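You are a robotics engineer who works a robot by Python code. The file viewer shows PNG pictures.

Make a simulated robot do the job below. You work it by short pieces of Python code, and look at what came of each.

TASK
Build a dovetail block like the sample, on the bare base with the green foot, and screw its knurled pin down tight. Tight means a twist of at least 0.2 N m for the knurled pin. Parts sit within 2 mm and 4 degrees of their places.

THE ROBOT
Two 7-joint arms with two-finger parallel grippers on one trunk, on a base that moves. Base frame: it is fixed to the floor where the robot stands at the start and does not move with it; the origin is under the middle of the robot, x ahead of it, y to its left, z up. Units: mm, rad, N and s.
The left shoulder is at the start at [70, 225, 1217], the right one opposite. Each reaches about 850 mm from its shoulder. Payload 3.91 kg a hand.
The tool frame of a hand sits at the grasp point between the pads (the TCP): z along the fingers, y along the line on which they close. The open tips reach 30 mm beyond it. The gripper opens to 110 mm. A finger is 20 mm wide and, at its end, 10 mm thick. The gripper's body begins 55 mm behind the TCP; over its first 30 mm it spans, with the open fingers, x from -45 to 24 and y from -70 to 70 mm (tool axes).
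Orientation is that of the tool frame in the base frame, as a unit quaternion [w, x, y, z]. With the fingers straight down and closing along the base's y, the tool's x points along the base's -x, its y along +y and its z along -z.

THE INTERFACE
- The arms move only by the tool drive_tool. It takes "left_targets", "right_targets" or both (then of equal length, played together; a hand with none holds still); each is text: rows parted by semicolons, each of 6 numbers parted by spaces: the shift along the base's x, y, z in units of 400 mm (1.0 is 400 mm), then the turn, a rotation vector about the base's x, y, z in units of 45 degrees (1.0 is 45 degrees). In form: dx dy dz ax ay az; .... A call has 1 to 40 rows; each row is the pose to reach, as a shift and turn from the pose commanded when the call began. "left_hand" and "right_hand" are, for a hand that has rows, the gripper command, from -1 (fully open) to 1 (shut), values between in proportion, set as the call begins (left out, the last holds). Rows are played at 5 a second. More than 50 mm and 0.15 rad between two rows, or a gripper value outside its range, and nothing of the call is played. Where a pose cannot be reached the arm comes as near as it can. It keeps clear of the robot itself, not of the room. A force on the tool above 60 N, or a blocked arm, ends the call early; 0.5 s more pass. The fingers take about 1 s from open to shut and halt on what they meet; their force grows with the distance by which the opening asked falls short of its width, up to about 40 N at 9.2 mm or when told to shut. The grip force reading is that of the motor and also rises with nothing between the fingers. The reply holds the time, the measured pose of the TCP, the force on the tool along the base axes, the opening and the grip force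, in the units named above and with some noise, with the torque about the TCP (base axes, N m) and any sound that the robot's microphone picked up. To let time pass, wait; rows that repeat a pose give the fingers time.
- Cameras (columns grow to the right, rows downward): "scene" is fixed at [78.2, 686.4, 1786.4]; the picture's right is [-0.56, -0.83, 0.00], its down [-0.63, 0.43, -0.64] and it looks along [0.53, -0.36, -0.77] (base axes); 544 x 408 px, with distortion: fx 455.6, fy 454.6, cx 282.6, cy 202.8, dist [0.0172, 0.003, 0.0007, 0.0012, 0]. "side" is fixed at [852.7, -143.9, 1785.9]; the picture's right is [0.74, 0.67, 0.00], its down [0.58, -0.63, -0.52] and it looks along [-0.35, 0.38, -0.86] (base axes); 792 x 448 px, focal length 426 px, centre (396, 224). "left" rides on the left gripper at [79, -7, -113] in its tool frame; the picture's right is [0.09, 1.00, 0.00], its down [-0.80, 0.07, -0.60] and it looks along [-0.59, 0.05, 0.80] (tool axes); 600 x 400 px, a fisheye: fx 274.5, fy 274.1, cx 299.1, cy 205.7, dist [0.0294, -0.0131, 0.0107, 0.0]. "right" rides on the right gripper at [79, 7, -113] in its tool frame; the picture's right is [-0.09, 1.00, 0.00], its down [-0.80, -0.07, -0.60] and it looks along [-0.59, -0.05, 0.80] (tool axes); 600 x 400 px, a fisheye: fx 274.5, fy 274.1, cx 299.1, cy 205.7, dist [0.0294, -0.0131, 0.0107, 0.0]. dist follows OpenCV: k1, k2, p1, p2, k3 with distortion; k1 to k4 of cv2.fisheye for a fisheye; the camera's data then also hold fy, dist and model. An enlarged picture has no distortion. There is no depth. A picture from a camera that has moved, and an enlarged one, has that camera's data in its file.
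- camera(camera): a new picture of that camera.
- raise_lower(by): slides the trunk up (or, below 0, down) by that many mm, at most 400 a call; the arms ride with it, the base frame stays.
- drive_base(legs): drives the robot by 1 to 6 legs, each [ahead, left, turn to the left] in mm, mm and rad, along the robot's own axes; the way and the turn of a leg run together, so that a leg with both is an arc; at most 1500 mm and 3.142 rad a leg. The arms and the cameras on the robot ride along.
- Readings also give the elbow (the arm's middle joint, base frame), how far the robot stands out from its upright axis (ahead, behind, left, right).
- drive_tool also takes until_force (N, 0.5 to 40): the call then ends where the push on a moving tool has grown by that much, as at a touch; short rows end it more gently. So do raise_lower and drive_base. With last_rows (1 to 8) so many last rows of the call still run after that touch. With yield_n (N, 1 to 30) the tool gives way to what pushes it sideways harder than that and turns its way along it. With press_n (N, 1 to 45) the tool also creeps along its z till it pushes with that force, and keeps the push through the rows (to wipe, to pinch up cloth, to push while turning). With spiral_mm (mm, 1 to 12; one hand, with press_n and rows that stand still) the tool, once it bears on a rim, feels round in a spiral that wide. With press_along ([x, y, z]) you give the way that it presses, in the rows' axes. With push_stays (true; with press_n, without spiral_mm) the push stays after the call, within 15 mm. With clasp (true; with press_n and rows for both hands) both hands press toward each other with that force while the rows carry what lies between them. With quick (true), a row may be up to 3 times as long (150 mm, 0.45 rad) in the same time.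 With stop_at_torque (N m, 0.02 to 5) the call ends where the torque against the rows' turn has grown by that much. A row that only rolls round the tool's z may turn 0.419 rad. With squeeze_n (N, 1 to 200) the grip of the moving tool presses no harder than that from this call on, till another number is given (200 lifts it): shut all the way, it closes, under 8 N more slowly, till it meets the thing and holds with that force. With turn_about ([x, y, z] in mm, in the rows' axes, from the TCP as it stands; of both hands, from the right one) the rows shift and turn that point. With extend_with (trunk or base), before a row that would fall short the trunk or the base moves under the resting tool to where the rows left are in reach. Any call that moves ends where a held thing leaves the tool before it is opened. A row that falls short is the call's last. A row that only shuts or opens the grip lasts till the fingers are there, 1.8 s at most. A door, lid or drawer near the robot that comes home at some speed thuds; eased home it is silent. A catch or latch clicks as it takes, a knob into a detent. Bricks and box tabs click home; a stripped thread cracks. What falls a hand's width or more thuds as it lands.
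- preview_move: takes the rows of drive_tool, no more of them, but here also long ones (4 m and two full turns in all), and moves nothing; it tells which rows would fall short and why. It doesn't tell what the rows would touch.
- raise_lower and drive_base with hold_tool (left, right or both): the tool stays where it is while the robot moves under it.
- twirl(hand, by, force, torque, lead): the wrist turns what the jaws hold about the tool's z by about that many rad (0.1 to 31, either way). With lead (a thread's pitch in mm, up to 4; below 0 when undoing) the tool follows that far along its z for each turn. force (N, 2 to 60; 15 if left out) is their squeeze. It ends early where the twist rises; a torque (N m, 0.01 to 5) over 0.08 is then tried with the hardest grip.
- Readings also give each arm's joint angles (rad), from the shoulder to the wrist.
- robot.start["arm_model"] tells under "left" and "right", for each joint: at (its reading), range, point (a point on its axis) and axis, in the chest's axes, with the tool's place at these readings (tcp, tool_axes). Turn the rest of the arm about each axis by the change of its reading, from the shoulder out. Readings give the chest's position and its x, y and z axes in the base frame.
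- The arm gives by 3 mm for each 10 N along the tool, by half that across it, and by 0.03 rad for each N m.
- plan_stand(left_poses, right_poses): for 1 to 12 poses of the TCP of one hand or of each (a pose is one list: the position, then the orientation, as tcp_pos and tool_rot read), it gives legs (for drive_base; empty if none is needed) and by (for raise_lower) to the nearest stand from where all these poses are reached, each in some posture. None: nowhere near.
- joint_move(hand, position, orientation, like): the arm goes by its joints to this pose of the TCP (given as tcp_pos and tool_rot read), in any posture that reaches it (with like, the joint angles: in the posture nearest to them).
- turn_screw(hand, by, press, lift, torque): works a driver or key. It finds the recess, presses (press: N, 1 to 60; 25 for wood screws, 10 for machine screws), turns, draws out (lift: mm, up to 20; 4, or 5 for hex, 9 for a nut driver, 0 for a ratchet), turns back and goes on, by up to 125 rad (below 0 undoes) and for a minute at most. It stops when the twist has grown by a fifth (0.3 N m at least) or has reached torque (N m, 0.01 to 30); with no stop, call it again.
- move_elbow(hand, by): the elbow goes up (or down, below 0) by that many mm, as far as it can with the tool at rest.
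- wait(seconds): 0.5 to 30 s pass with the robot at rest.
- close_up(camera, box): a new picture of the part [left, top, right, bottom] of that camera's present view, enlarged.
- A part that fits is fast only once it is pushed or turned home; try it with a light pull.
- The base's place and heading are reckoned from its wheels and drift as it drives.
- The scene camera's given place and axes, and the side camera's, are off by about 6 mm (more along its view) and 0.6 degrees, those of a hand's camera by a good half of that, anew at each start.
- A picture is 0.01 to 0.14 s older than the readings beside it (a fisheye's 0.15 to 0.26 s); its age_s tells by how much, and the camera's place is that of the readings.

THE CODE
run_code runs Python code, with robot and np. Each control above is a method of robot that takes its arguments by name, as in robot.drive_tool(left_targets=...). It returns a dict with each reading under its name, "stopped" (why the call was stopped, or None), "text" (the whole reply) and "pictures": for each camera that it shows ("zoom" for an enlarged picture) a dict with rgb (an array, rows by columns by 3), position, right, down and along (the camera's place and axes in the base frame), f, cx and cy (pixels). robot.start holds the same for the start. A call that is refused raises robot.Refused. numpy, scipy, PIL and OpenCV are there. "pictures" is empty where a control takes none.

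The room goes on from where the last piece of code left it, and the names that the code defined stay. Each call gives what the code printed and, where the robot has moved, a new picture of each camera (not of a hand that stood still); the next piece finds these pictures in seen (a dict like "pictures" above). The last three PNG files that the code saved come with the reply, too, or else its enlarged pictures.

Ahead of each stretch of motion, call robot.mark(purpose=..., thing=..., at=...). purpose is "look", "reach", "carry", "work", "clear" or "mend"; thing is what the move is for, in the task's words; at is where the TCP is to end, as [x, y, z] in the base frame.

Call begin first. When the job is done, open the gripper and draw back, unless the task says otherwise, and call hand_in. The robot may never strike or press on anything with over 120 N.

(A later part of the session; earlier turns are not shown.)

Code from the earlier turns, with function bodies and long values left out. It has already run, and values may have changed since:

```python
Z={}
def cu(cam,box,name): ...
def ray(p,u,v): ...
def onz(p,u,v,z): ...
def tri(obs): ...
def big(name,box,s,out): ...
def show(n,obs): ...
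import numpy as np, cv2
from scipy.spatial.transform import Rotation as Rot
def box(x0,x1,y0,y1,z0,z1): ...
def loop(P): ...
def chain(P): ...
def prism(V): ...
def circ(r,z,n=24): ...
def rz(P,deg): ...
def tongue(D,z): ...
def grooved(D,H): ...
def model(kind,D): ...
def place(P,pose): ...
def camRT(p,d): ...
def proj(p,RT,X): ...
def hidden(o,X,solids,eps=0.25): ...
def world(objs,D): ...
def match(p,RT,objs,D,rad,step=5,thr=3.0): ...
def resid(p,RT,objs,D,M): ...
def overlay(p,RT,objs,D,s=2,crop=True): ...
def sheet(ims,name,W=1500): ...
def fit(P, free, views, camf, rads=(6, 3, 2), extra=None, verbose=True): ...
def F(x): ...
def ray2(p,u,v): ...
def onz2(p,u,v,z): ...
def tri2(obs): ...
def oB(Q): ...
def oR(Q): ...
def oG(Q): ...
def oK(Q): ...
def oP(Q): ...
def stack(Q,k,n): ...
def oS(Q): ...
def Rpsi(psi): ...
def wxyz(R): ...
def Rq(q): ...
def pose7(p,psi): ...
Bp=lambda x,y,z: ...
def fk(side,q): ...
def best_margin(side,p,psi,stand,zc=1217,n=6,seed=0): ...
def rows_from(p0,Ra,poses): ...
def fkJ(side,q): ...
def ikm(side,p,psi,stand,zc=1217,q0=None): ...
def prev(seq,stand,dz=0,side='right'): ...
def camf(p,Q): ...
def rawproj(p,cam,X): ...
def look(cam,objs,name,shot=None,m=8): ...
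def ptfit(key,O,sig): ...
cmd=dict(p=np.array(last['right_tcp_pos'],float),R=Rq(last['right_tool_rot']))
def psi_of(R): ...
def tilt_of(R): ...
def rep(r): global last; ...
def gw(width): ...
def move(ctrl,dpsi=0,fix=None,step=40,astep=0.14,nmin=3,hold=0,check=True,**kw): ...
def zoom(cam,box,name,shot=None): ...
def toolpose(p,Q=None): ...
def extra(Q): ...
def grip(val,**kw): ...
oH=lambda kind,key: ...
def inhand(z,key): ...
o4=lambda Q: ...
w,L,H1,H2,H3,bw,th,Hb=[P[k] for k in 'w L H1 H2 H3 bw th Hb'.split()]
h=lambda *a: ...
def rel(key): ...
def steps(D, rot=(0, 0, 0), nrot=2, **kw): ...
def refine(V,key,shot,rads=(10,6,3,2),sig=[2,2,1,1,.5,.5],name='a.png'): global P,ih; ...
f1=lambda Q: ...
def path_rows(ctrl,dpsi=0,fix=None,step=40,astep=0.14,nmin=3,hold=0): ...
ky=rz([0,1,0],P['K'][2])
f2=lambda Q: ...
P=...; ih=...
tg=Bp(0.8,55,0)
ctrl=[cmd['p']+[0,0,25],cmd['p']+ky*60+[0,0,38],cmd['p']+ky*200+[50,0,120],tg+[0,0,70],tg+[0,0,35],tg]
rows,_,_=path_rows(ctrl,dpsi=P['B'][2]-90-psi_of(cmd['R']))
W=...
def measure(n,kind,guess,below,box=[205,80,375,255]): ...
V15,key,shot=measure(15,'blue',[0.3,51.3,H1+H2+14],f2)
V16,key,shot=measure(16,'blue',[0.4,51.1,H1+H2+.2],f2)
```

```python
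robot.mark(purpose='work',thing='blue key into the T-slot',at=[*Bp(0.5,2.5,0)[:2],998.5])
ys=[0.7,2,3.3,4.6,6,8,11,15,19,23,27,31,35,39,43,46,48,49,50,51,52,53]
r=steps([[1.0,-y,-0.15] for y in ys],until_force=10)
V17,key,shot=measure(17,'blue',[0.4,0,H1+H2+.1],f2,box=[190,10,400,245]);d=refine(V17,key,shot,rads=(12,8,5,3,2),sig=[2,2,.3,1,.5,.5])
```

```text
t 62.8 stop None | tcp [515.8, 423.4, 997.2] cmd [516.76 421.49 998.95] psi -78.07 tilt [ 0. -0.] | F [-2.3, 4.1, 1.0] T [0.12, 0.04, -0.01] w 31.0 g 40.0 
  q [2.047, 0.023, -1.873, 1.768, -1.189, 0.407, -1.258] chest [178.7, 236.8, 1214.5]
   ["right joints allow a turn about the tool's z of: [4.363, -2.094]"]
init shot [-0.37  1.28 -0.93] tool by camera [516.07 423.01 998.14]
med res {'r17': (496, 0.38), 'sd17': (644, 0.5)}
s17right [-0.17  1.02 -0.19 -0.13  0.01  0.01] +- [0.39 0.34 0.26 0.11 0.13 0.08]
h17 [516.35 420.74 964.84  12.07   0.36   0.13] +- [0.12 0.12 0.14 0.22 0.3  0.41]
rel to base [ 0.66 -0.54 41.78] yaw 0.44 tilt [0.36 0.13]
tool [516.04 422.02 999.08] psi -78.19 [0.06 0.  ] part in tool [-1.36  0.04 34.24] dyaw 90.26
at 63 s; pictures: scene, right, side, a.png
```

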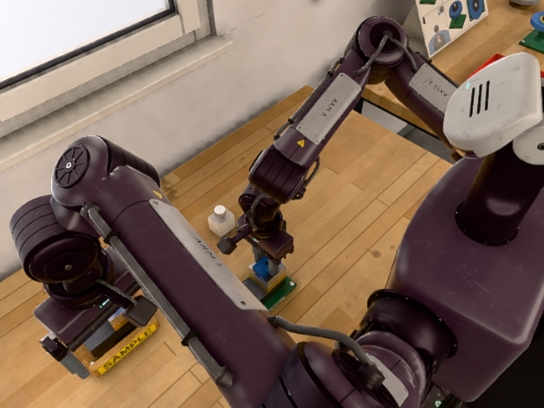

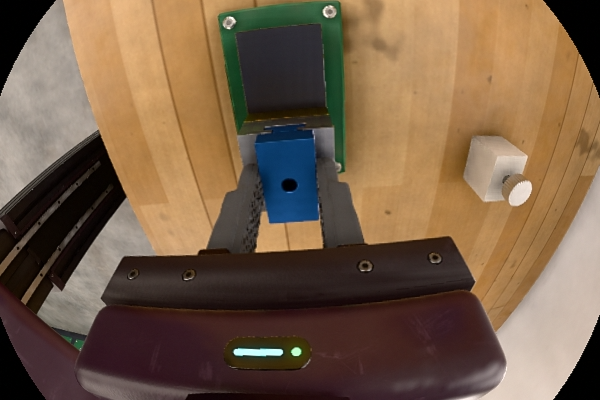

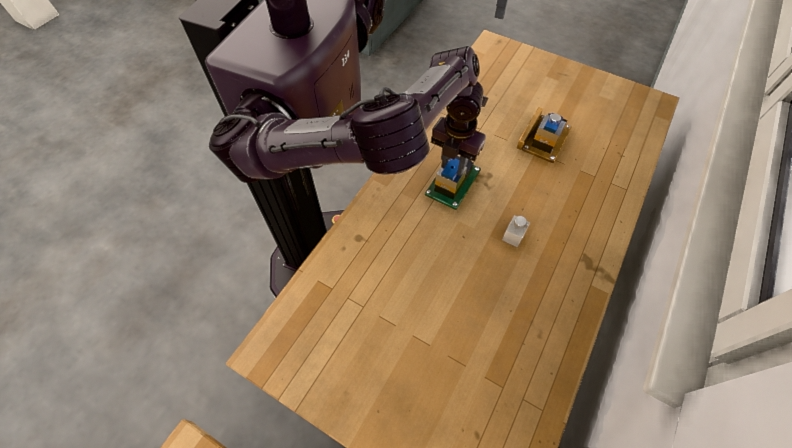

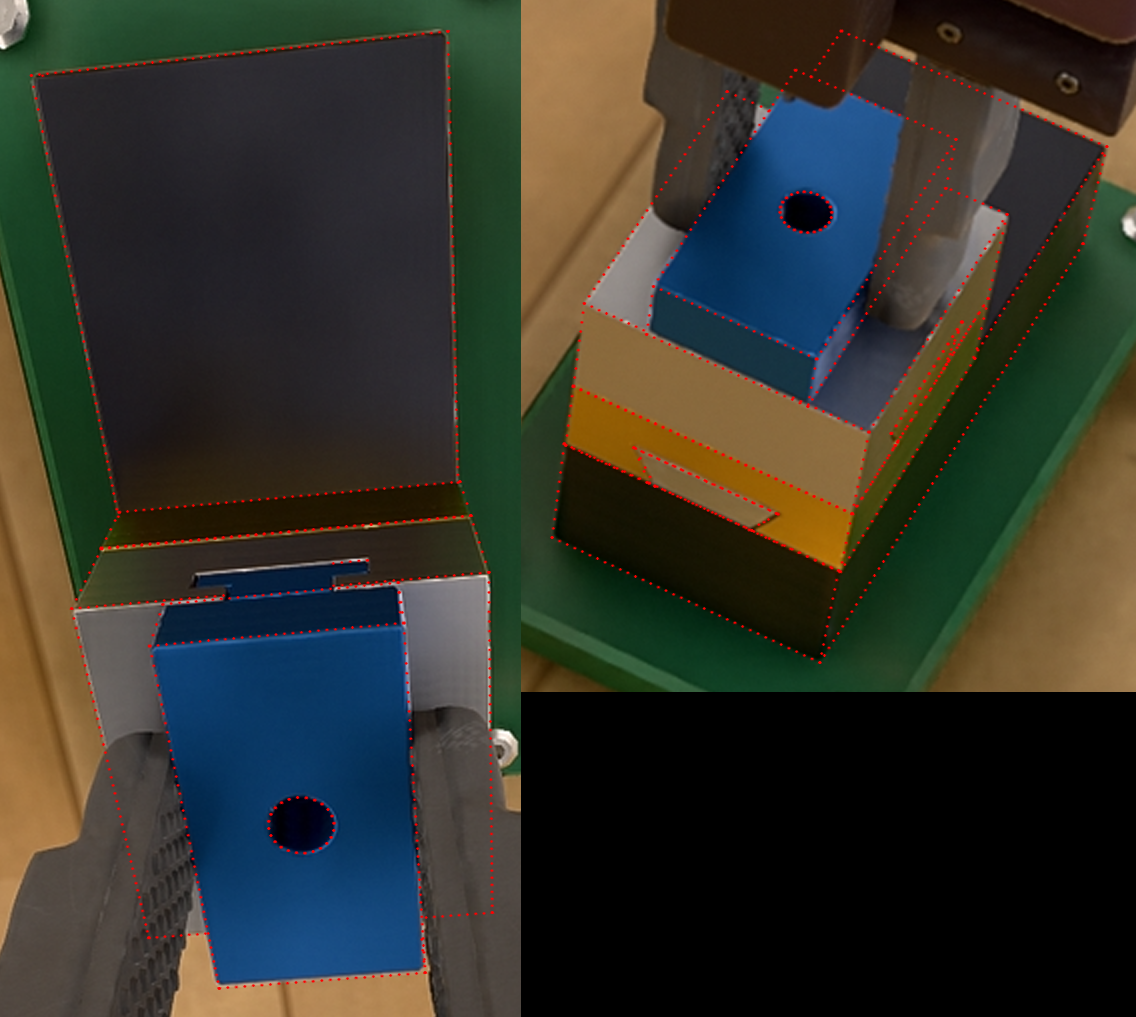

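```python
robot.mark(purpose='clear',thing='blue key of the dovetail block',at=list(cmd['p']))
r=grip(gw(56))
g=np.array([P['Pn'][0]+0.3,P['Pn'][1]+1.2,969.0])
robot.mark(purpose='reach',thing='knurled pin',at=list(g))
r=move([cmd['p']+[0,0,45],cmd['p']+[10,0,65],g+[-10,0,85],g+[0,0,45],g],fix=[0.2,0.05,0],step=30)
z=look('right',oP(P),'r18','s18right',m=30)
sheet([overlay(z,camf(z,P),oP(P),P,s=1,crop=False)],'a.png')
P['e3']=np.r_[Bp(0.5,-0.4,H1+H2),P['B'][2],0,0];f3=lambda Q:f2(Q)+[('blue',Q['e3'])]
Ve3=[(look('side',f3(P),'sd18'),f3),(look('scene',f3(P),'sc18'),f3),(look('left',f3(P),'l18','s18left'),f3)]
sheet([overlay(p,camf(p,P),f(P),P,s=1) for p,f in Ve3],'b.png',1600)
```

```text
t 64.8 stop None | tcp [515.4, 424.4, 998.3] cmd [516.76 421.49 998.95] psi -78.23 tilt [0.07 0.09] | F [-0.7, -0.8, -0.1] T [0.02, 0.0, 0.01] w 56.0 g 0.1 
  q [2.047, 0.019, -1.871, 1.766, -1.192, 0.408, -1.257] chest [179.2, 235.8, 1214.6]
   ['right_mean force: [0.1, 0.55, -0.58]', "right joints allow a turn about the tool's z of: [4.363, -2.094]"]
t 67.8 stop None | tcp [718.2, 422.5, 966.3] cmd [718.88 423.3  969.  ] psi -78.23 tilt [0.07 0.09] | F [-0.7, -0.8, 0.7] T [-0.01, 0.06, -0.01] w 56.0 g 0.0 
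  q [1.962, -0.072, -2.264, 1.124, -1.059, 0.651, -1.78] chest [180.0, 236.3, 1214.3]
   ["right joints allow a turn about the tool's z of: [5.061, -1.396]"]
at 68 s; pictures: scene, right, side, a.png, b.png
```

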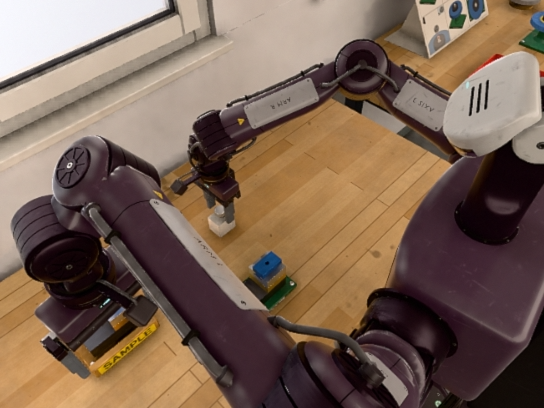

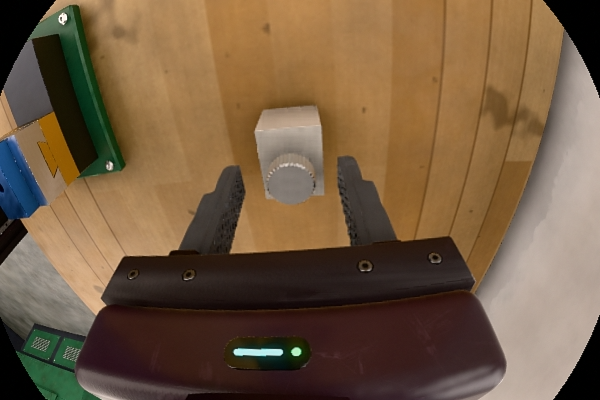

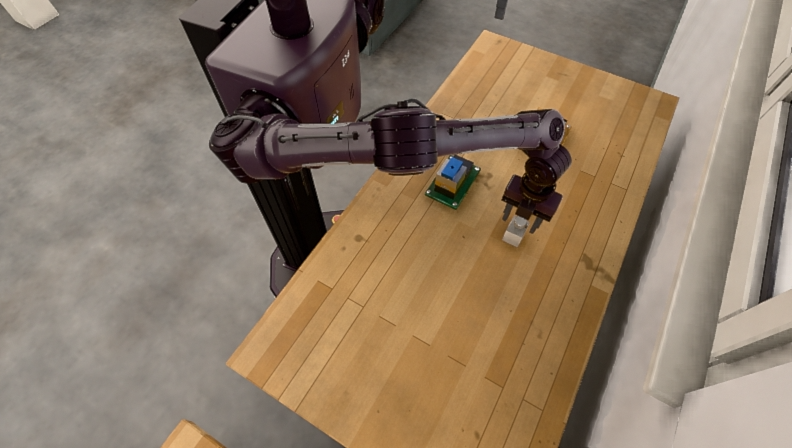

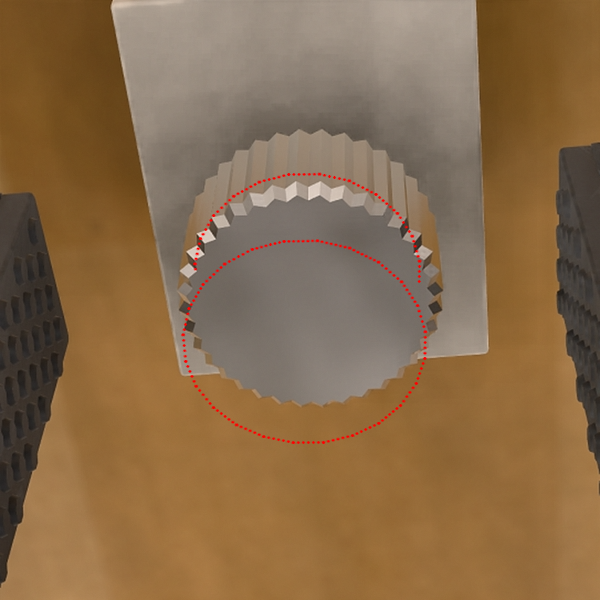

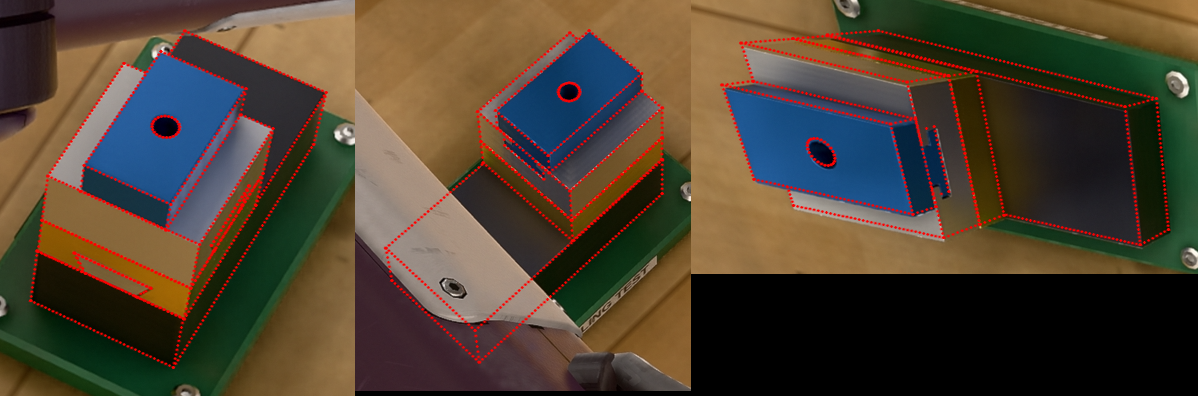

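```python
_model=model if '_model' not in globals() else _model
def model(kind,D):
    if kind=='stand':
        V=box(-D['stx'],D['stx'],-D['sty'],D['sty'],0,D['sth']);return [V],np.array(prism(V))
    return _model(kind,D)
P.update(stx=19.9,sty=24.9,sth=45.,St=np.array([P['Pn'][0],P['Pn'][1],P['B'][2]]))
oT=lambda Q:[('stand',[Q['St'][0],Q['St'][1],Q['zt'],Q['St'][2]])]+oP(Q)
VT=[(Z[n],oT) for n in ('sd_pin','sc_pin','l1_pin','r4_pin')]
P=fit(P,{'St':(None,3),'stx':(None,2),'sty':(None,2),'sth':(None,2)},VT,camf,rads=(6,4,2))
V18=[(look('right',oT(P),'r18b','s18right',m=14),oT),(zoom('right',[0,10,125,225],'r18c','s18right'),f3)]
ptfit('s18right',[(oP,[0,0,P['ph']],'r18',311,300),(oT,[-P['stx'],-P['sty'],P['sth']],'r18',181,376),(oT,[P['stx'],-P['sty'],P['sth']],'r18',489,353),(oT,[-P['stx'],P['sty'],P['sth']],'r18',111,0)],[3,3,3,.1,.1,.1])
P=fit(P,{'s18right':(0,[2,2,2,.15,.15,.15])},V18,camf,rads=(8,5,3,2))
P['h18']=np.r_[P['Pn'],0,0,0];ih=inhand(Z['r18'],'h18')
Rt,t=toolpose(Z['r18'],P);print('top centre in tool',Rt.T@(onz2('r18',311,300,P['Pn'][2]+P['ph'])-t))
for uv in [(178,290),(443,306),(314,405),(310,193)]: print(Rt.T@(onz2('r18',*uv,P['Pn'][2]+P['ph'])-t))
P=fit(P,{'s18left':(0,[2,2,2,.2,.2,.2]),**{k:(None,[2,2,.01,1,.01,.01]) for k in('e1','e2','e3')}},Ve3,camf,rads=(5,3,2),verbose=False);[rel(k) for k in('e1','e2','e3')]
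sheet([overlay(p,camf(p,P),f(P),P,s=1) for p,f in VT+V18],'a.png',1600)
a=zoom('side',[492,200,552,250],'sd18p');b=zoom('scene',[190,185,255,240],'sc18p')
sheet([a['rgb'],b['rgb']],'b.png',1600)
for n in ('sd18p','sc18p'): print(n,proj(Z[n],camf(Z[n],P),np.array([Rt@[sx*9.7,sy*28.4,30]+t for sx in(1,-1) for sy in(1,-1)])))
```

```text
med res {'sd_pin': (185, 0.4), 'sc_pin': (177, 0.3), 'l1_pin': (337, 0.52), 'r4_pin': (275, 0.5)}
St [718.43 422.13  11.41] +- [0.06 0.06 0.1 ]
stx 19.81 +- 0.04
sty 24.84 +- 0.05
sth 45.08 +- 0.07
s18right [-0.66  4.78  1.05  0.1  -0.08  0.07] 2.3718613691199835
med res {'r18b': (417, 0.42), 'r18c': (652, 0.41)}
s18right [-0.53  3.93  0.89 -0.09 -0.09  0.07] +- [0.15 0.16 0.16 0.05 0.05 0.02]
tool [717.65 421.33 968.56] psi -78.28 [-0.03  0.08] part in tool [ 0.57  1.12 31.39] dyaw 78.28
top centre in tool [ 1.28  1.14 16.78]
[  3.72 -12.43  16.8 ]
[-0.69 14.77 16.76]
[-12.16   0.06  16.78]
[13.63  2.34 16.77]
rel to base [ 0.35 -0.17  0.  ] yaw 0.06 tilt [-0. -0.]
rel to base [ 0.39 -0.22 17.71] yaw 0.07 tilt [-0.  0.]
rel to base [ 0.29 -0.46 41.79] yaw 0.08 tilt [ 0. -0.]
sd18p [[486.37 232.72]
 [281.11 138.37]
 [458.79 288.86]
 [252.15 192.85]]
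sc18p [[177.65 177.56]
 [295.17 273.8 ]
 [223.39 144.07]
 [341.01 238.71]]
at 68 s; pictures: a.png, b.png
```

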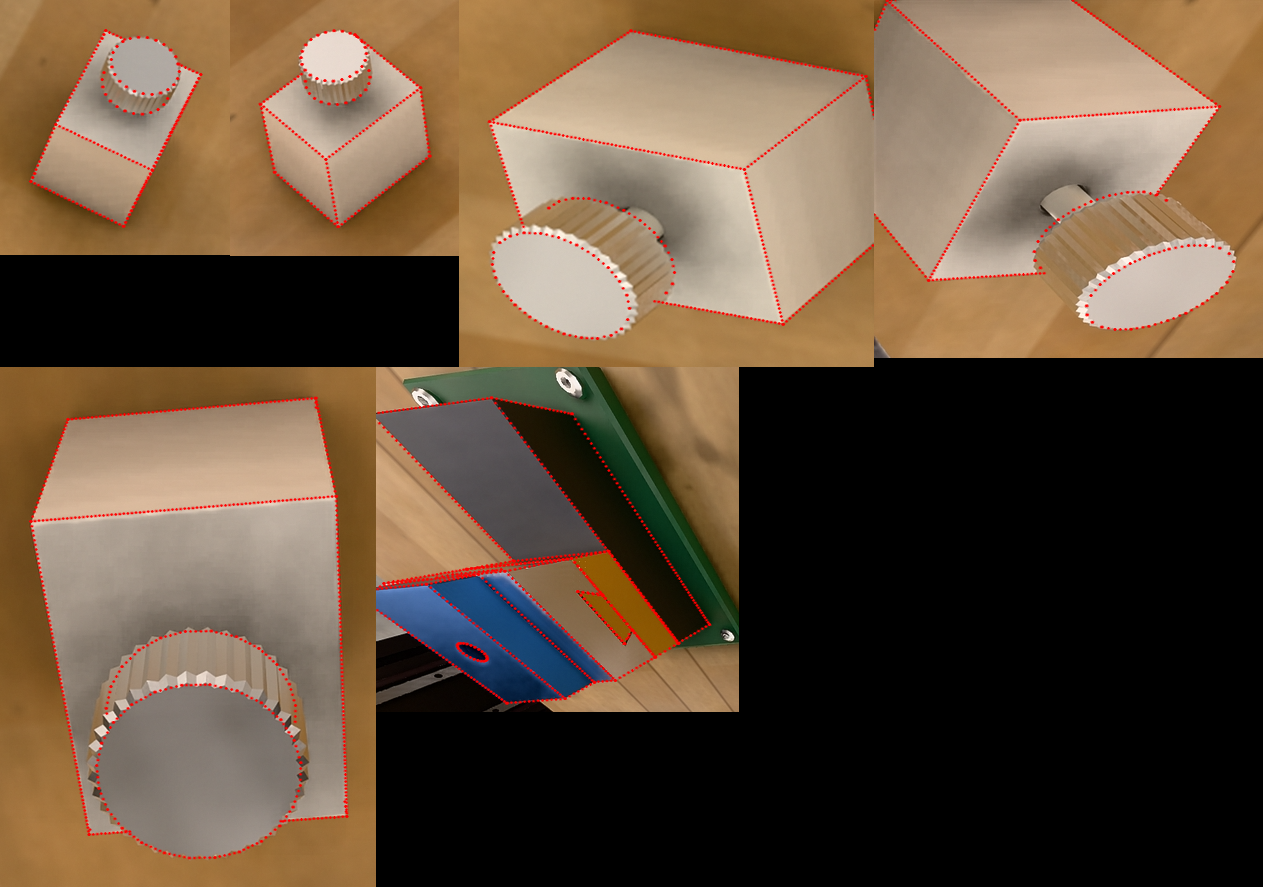

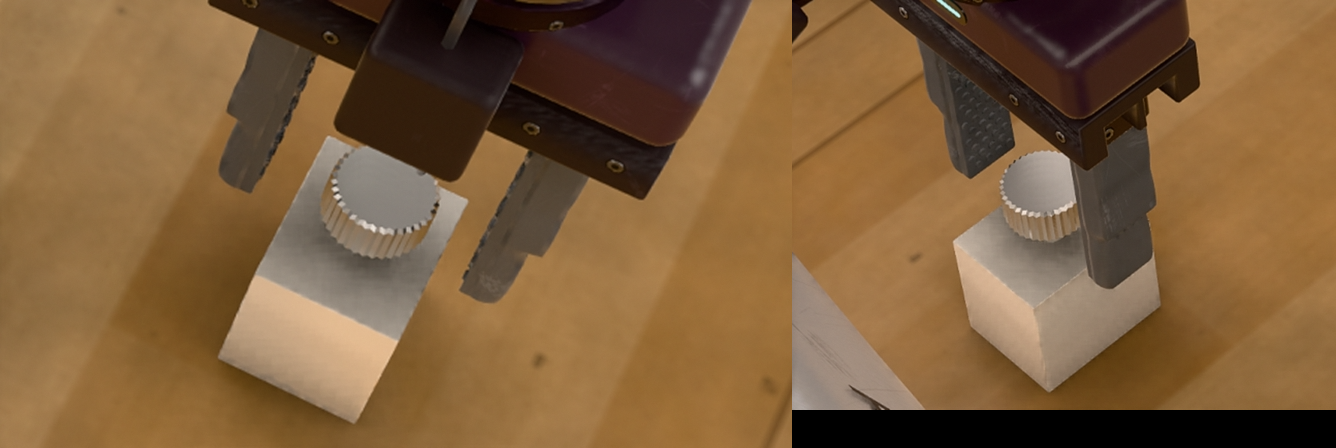

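```python
r=steps([[1.1,0.7,2.0]]*2,right_hand=1)
z=zoom('right',[235,95,350,215],'r19','s19right')
P['s19right']=np.zeros(6);Rt,t=toolpose(z);R,o=camRT(z,np.zeros(6));P['s19right']=np.r_[R.T@(P['Pn']-Rt@[0,0,33.3]-t),0,0,0]
P['h19']=np.r_[P['Pn'],0,0,0];f19=lambda Q:oT(Q)[:1]+[('pin',Q['h19'])]
V19=[(z,f19),(zoom('right',[0,10,125,225],'r19c','s19right'),f3),(zoom('side',[492,200,552,250],'sd19p'),f19)]
P=fit(P,{'s19right':(None,[2,2,2,.15,.15,.15])},V19[:2],camf,rads=(14,8,5,3),verbose=False)
P=fit(P,{'s19right':(0,[2,2,2,.15,.15,.15]),'h19':(None,[1,1,1,.01,.3,.3])},V19,camf,rads=(5,3,2));ih=inhand(z,'h19')
sheet([overlay(p,camf(p,P),f(P),P,s=1,crop=False) for p,f in V19[::2]],'a.png',1600)
```

```text
t 68.8 stop None | tcp [720.3, 423.6, 968.3] cmd [719.82 424.21 971.  ] psi -78.55 tilt [-0.34  0.13] | F [-0.4, -0.1, 0.0] T [0.02, 0.0, 0.01] w 26.3 g 40.7 
  q [1.963, -0.082, -2.269, 1.107, -1.065, 0.665, -1.784] chest [180.1, 236.4, 1214.3]
   ["right joints allow a turn about the tool's z of: [5.061, -1.396]"]
med res {'r19': (390, 0.46), 'r19c': (654, 0.4), 'sd19p': (258, 0.5)}
s19right [-1.56  2.76 -0.4  -0.13 -0.08  0.03] +- [0.17 0.18 0.18 0.06 0.06 0.03]
h19 [719.02 421.99 937.05   0.    -0.01  -0.03] +- [0.08 0.09 0.12 0.01 0.25 0.25]
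tool [719.19 422.27 970.  ] psi -78.56 [-0.19  0.25] part in tool [-0.16 -0.05 32.96] dyaw 78.56
at 69 s; pictures: scene, right, side, a.png
```

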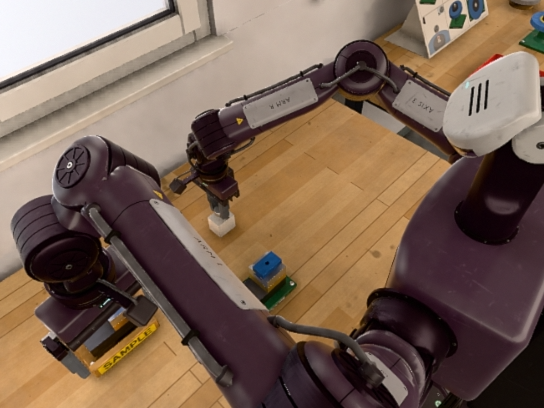

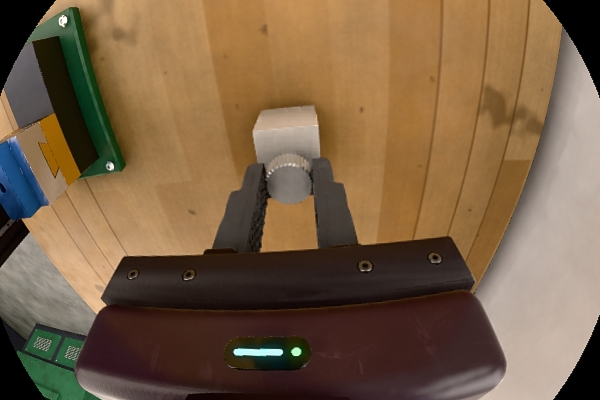

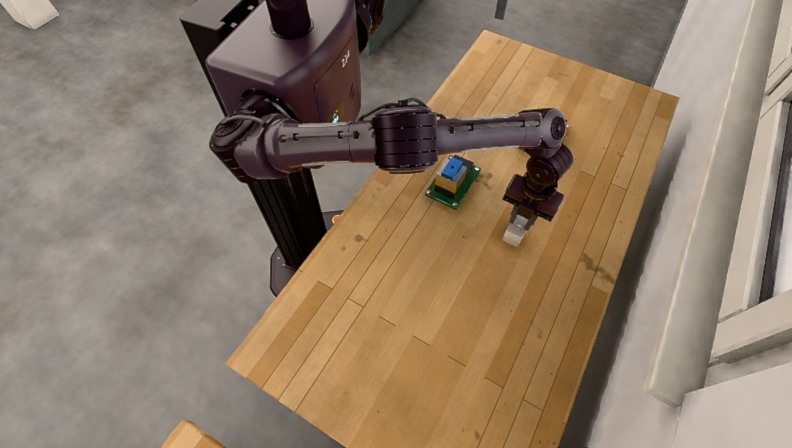

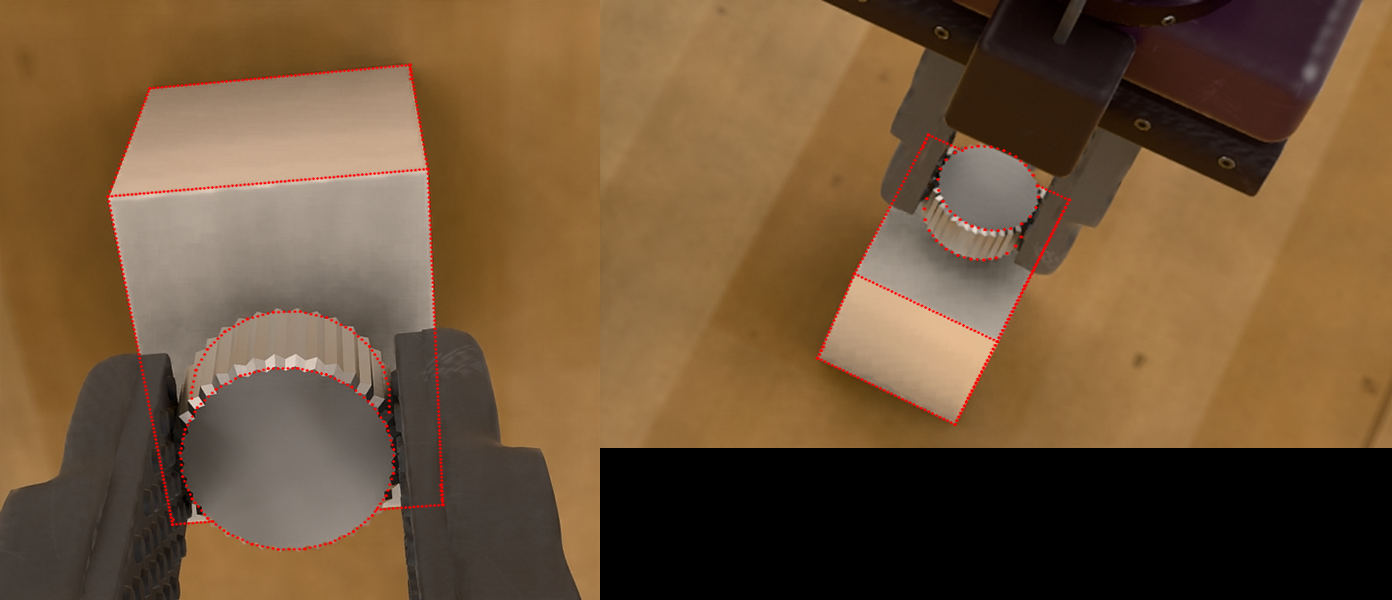

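```python
dv=np.array([P['e3'][0]-719.0,P['e3'][1]-422.0+0.3,105.])
pts=[[0,0,z] for z in (4,12,24,38,54)]
C=np.array([[0,0,54],[0,0,125],dv+[20,0,45],dv]);u=np.linspace(0,1,300)[:,None]
Bz=(1-u)**3*C[0]+3*u*(1-u)**2*C[1]+3*u*u*(1-u)*C[2]+u**3*C[3];s=np.r_[0,np.cumsum(np.linalg.norm(np.diff(Bz,axis=0),axis=1))]
v=np.array([.6,.8,1,1,1,1,1,.9,.6,.3,.08,.01]);pts+=[[np.interp(x*s[-1],s,Bz[:,j]) for j in range(3)] for x in np.cumsum(v)/v.sum()]
pts=np.array(pts);print(pts)
rows='; '.join(' '.join('%.6f'%v for v in np.r_[p/400,0,0,0]) for p in pts)
t=robot.preview_move(right_targets=rows)['text'];print(t);assert 'every row' in t
robot.mark(purpose='carry',thing='knurled pin',at=list(cmd['p']+dv-[0,0,55]))
r=robot.drive_tool(right_targets=rows);cmd['p']=cmd['p']+dv;rep(r)
z=zoom('right',[215,20,350,215],'r20','s20right')
P['h20']=np.r_[P['e3'][:2],1042,0,0,0];f20=lambda Q:f3(Q)+[('pin',Q['h20'])]
V20=[(z,f20),(look('side',f20(P),'sd20'),f20),(look('scene',f20(P),'sc20'),f20),(look('left',f20(P),'l20','s20left'),f20)]
sheet([overlay(p,camf(p,P),f(P),P,s=2) for p,f in V20[:2]],'a.png',1800);sheet([overlay(p,camf(p,P),f(P),P,s=2) for p,f in V20[2:]],'b.png',1800)
```

```text
[[   0.      0.      4.  ]
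 [   0.      0.     12.  ]
 [   0.      0.     24.  ]
 [   0.      0.     38.  ]
 [   0.      0.     54.  ]
 [  -3.69   -0.02   70.95]
 [ -17.6    -0.09   89.46]
 [ -41.7    -0.22  105.67]
 [ -68.7    -0.35  116.56]
 [ -96.96   -0.5   123.56]
 [-125.86   -0.64  127.14]
 [-154.97   -0.78  126.91]
 [-180.65   -0.89  121.91]
 [-196.06   -0.95  113.84]
 [-201.82   -0.96  107.32]
 [-202.91   -0.96  105.26]
 [-203.03   -0.96  105.  ]]
every row is in reach
t 72.5 stop None | tcp [517.5, 422.5, 1073.2] cmd [ 516.79  423.24 1076.  ] psi -78.55 tilt [-0.34  0.13] | F [-0.5, -0.2, -0.8] T [0.01, -0.01, 0.01] w 26.3 g 40.1 
  q [2.246, 0.04, -1.841, 1.752, -1.201, 0.621, -1.269] chest [178.6, 236.2, 1214.0]
   ["right joints allow a turn about the tool's z of: [4.363, -2.269]"]
at 73 s; pictures: scene, right, side, a.png, b.png
```

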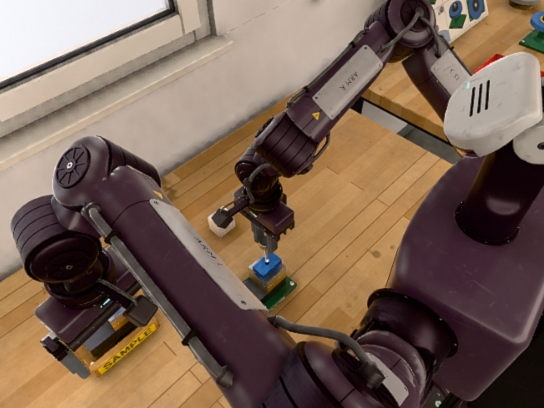

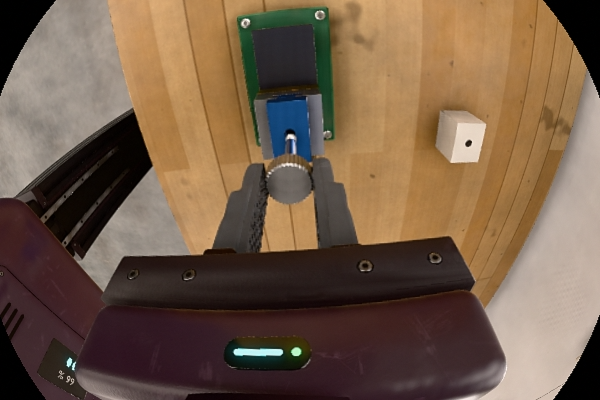

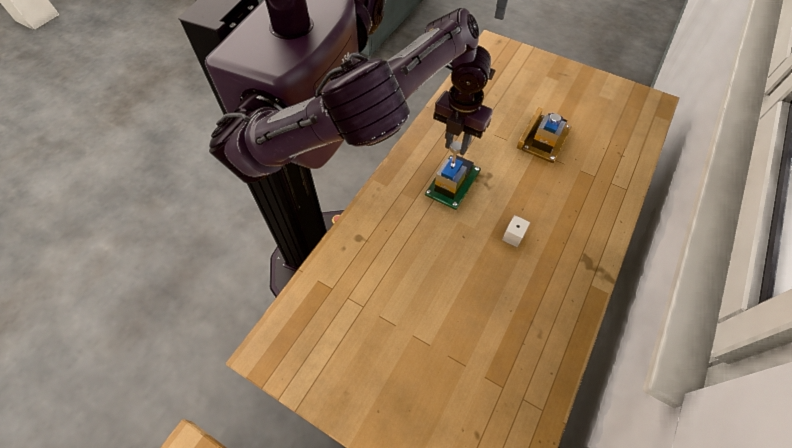

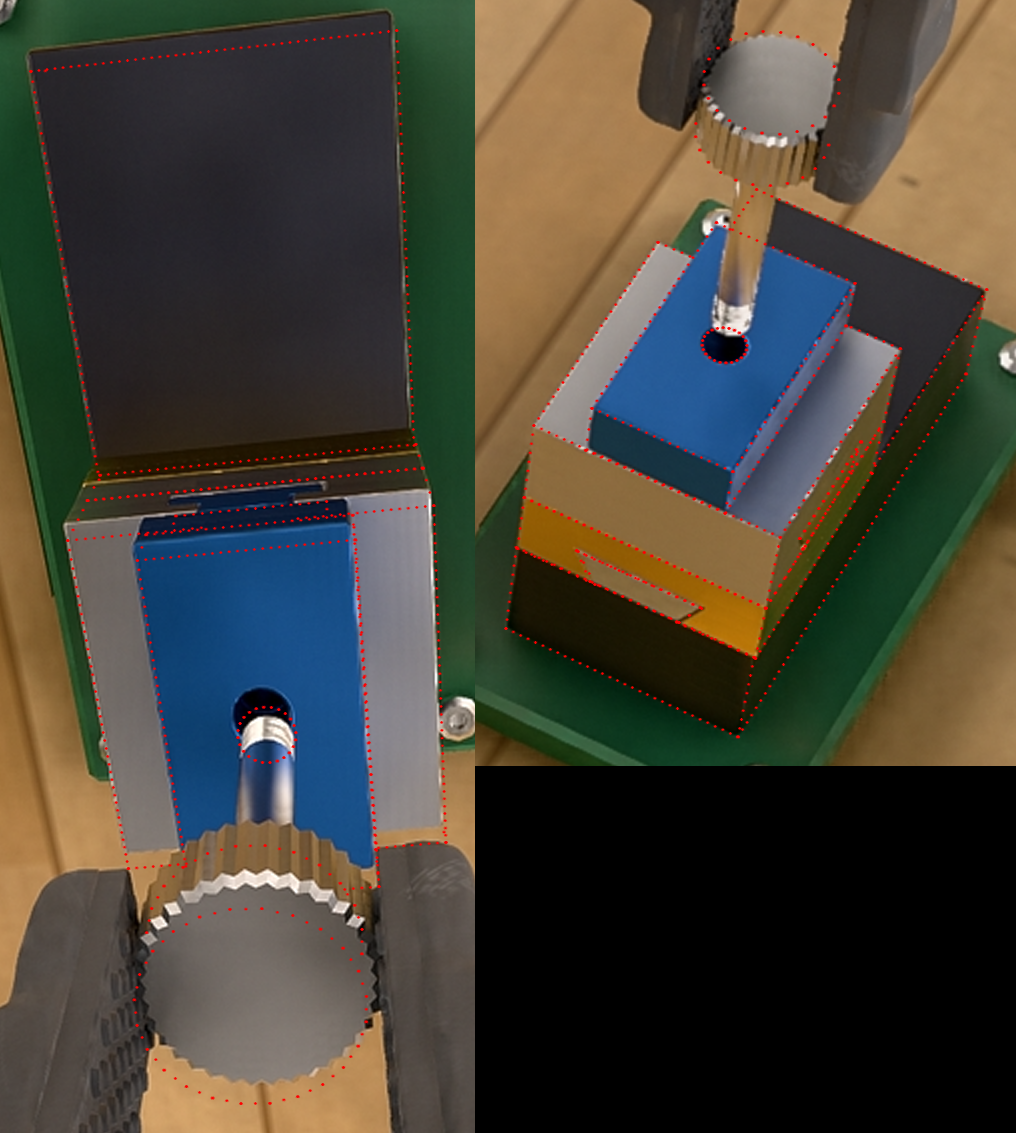

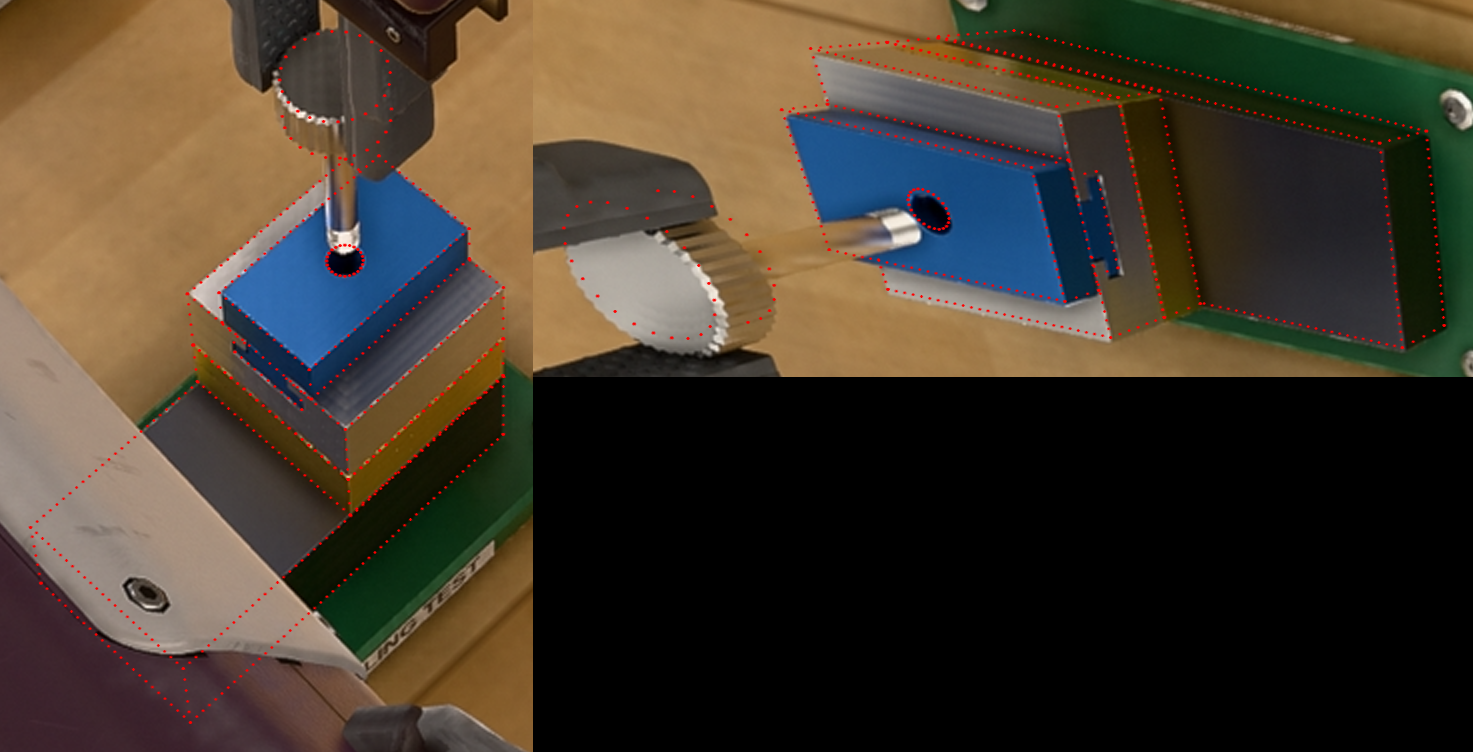

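```python
def model(kind,D):
    if kind=='stand':
        V=box(-D['stx'],D['stx'],-D['sty'],D['sty'],0,D['sth']);return [V],np.array(prism(V))
    if kind=='shaft':
        r=D['sr'];return [np.r_[circ(r-.5,0),circ(r-.5,-D['sL'])]],np.array([[[0,s*r,-5],[0,s*r,-D['sL']+3]] for s in(1,-1)])
    return _model(kind,D)
P.update(sr=3.9,sL=54.)
P=fit(P,{'s20right':(0,[2,2,2,.15,.15,.15]),'s20left':(0,[2,2,2,.2,.2,.2])},[V20[0],V20[3]],camf,rads=(14,10,6,3),verbose=False)
def mk(p,key):
    d=np.array(p['position'])-P[key][:3];az=np.degrees(np.arctan2(d[1],d[0]))
    return lambda Q:f3(Q)+[('pin',Q[key]),('shaft',[*Q[key][:3],az,*Q[key][4:]])]
V20b=[(p,mk(p,'h20')) for p,f in V20]
P=fit(P,{'s20right':(0,[2,2,2,.15,.15,.15]),'s20left':(0,[2,2,2,.2,.2,.2]),'h20':(None,[2,2,2,.01,1,1]),'sr':(None,.3)},V20b,camf,rads=(5,3,2,2))
rel('h20');ih=inhand(Z['r20'],'h20')
print('tip',rz(place(np.array([0,0,-54.]),P['h20'])-Bp(0,0,H1+H2+H3),-P['B'][2]))
a=zoom('left',[88,76,112,100],'l20t','s20left');b=zoom('scene',[252,243,284,270],'sc20t')
sheet([overlay(p,camf(p,P),f(P),P,s=2) for p,f in V20b[:2]],'a.png',1800)
sheet([overlay(p,camf(p,P),mk(p,'h20')(P),P,s=1,crop=False) for p in(a,b)],'b.png',1800)
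```

```text
med res {'r20': (590, 0.45), 'sd20': (681, 0.25), 'sc20': (460, 0.25), 'l20': (612, 0.26)}
s20right [ 0.57  2.42  0.53 -0.04  0.01  0.05] +- [0.41 0.33 0.37 0.09 0.1  0.07]
s20left [-1.12 -1.46  1.05  0.08 -0.02 -0.03] +- [1.07 0.86 0.8  0.09 0.12 0.11]
h20 [ 517.14  420.63 1042.01   -0.     -0.13    0.14] +- [0.13 0.14 0.2  0.01 0.34 0.23]
sr 3.73 +- 0.1
rel to base [  1.41  -0.81 118.95] yaw -11.63 tilt [-0.13  0.14]
tool [ 517.59  421.18 1075.24] psi -78.48 [-0.17  0.13] part in tool [-0.37 -0.46 33.23] dyaw 78.48
tip [ 1.25 -0.91  9.55]
at 73 s; pictures: a.png, b.png
```

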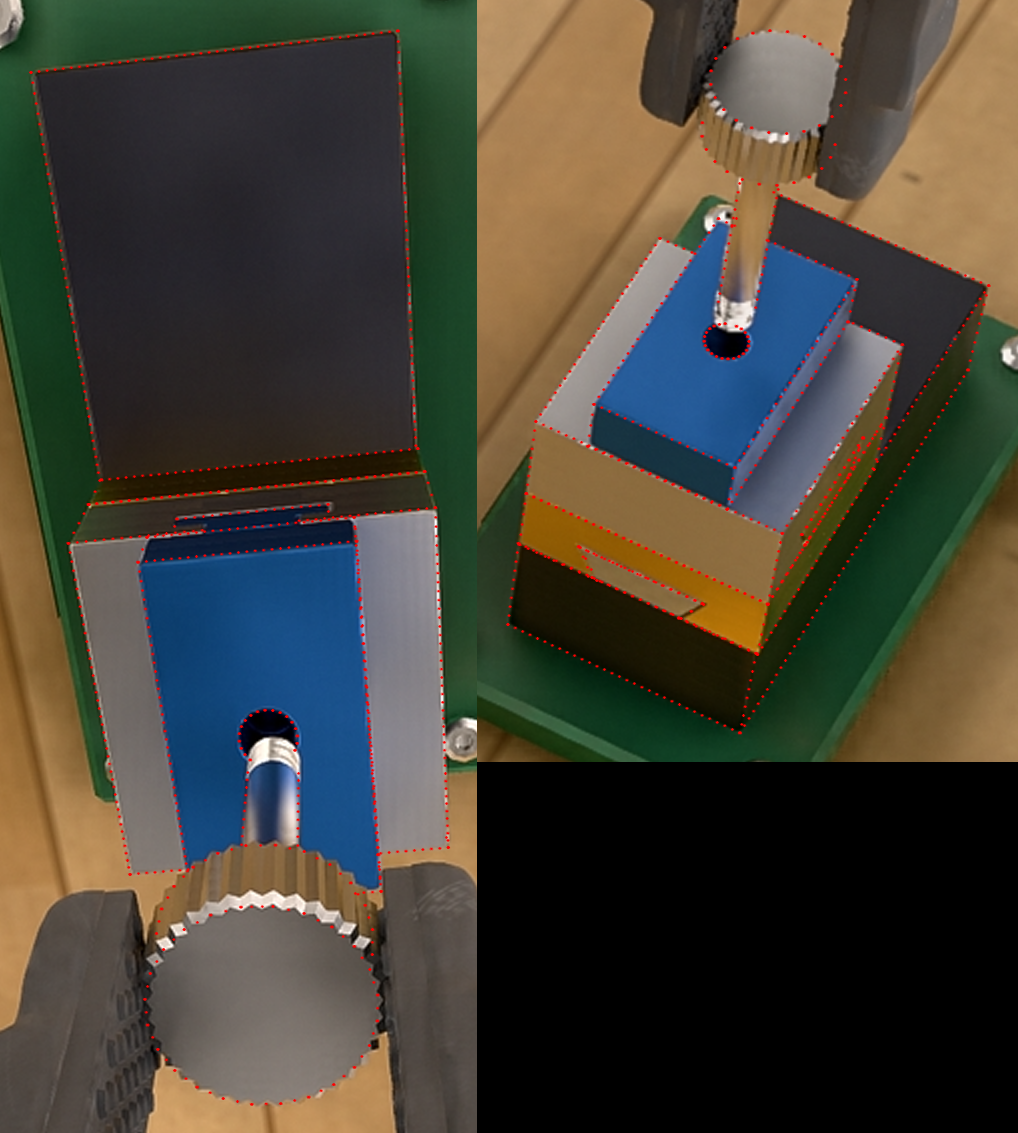

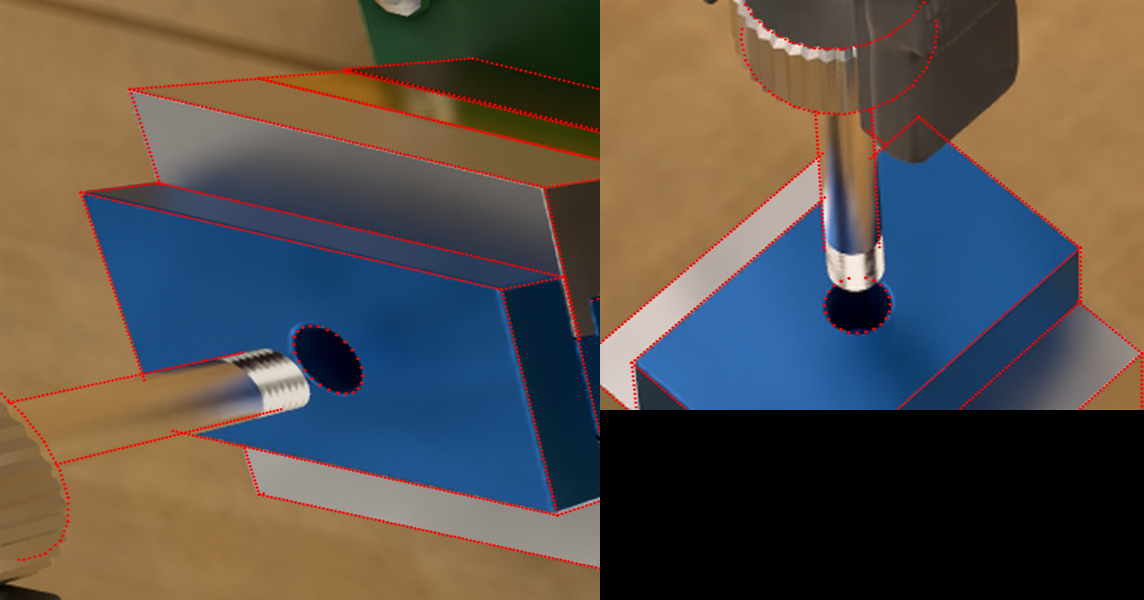

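```python
zs=[2,4.5,6.5,8,9.5,11.5,15,19,23,27,31,35,39,43,47,51,53.5,55,56,57,58,59,60]
r=steps([[-1.05,0.65,-z] for z in zs],rot=(0.12,-0.1,0),until_force=4)
def pinstate(n,guess,cams=('right','side','scene','left')):
    global P,ih
    key='h%d'%n;P[key]=np.r_[Bp(*guess),0,0,0];f=lambda Q:f3(Q)+[('pin',Q[key])]
    V=[];fr={}
    for c in cams:
        shot='s%d%s'%(n,c) if c in('left','right') else None
        V.append((look(c,f(P),'%s_%d'%(c,n),shot),f))
        if shot: fr[shot]=(0,[2,2,2,.15,.15,.15])
    if 'right' in cams: P['s%dright'%n]=np.array([0,2,0,0,0,0.])
    P=fit(P,fr,[(p,f) for p,f in V if p['cam'] in('left','right')],camf,rads=(12,8,5,3),verbose=False)
    P=fit(P,{**fr,key:(None,[1,1,3,.01,.3,.3])},V,camf,rads=(6,4,3),verbose=False)
    P=fit(P,{**fr,key:(None,[1,1,3,.01,.3,.3]),**{k:(None,[1,1,.01,1,.01,.01]) for k in('e1','e2','e3')}},V,camf,rads=(3,2),verbose=False)
    [rel(k) for k in('e1','e2','e3')];d=rel(key);print('gap under head',d[2]-H1-H2-H3)
    if cams[0]=='right': ih=inhand(V[0][0],key)
    sheet([overlay(p,camf(p,P),f(P),P,s=2) for p,f in V],'a.png',2000);return V
V21=pinstate(21,[0.2,-0.2,118.95+r['right_tcp_pos'][2]-1073.5])
```

```text
t 75.7 stop stopped in row 14 (right hand): the force on the tool changed by as much as was asked; the commanded pose now lies on the row's line, as far along as the tool got | tcp [517.8, 423.4, 1040.7] cmd [ 517.8  423.4 1040.7] psi -78.55 tilt [-0.07 -0.09] | F [0.6, -0.8, -0.8] T [-0.02, 0.03, -0.02] w 26.3 g 40.0 
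  q [2.182, 0.028, -1.873, 1.773, -1.162, 0.538, -1.239] chest [178.6, 236.0, 1214.0]
   ["right joints allow a turn about the tool's z of: [4.363, -2.094]", "stopped in row 14 (right hand): the force on the tool changed by as much as was asked; the commanded pose now lies on the row's line, as far along as the tool got"]
rel to base [ 0.39 -0.06  0.  ] yaw 0.05 tilt [-0. -0.]
rel to base [ 0.5  -0.04 17.71] yaw 0.02 tilt [-0. -0.]
rel to base [ 0.69  0.33 41.79] yaw 0.22 tilt [ 0. -0.]
rel to base [ 1.3   0.29 85.42] yaw -11.63 tilt [0.18 0.06]
gap under head 30.014635617521982
tool [ 516.76  421.37 1040.66] psi -78.48 [ 0.13 -0.  ] part in tool [ 0.23  0.09 32.18] dyaw 78.48
at 76 s; pictures: scene, right, side, a.png
```

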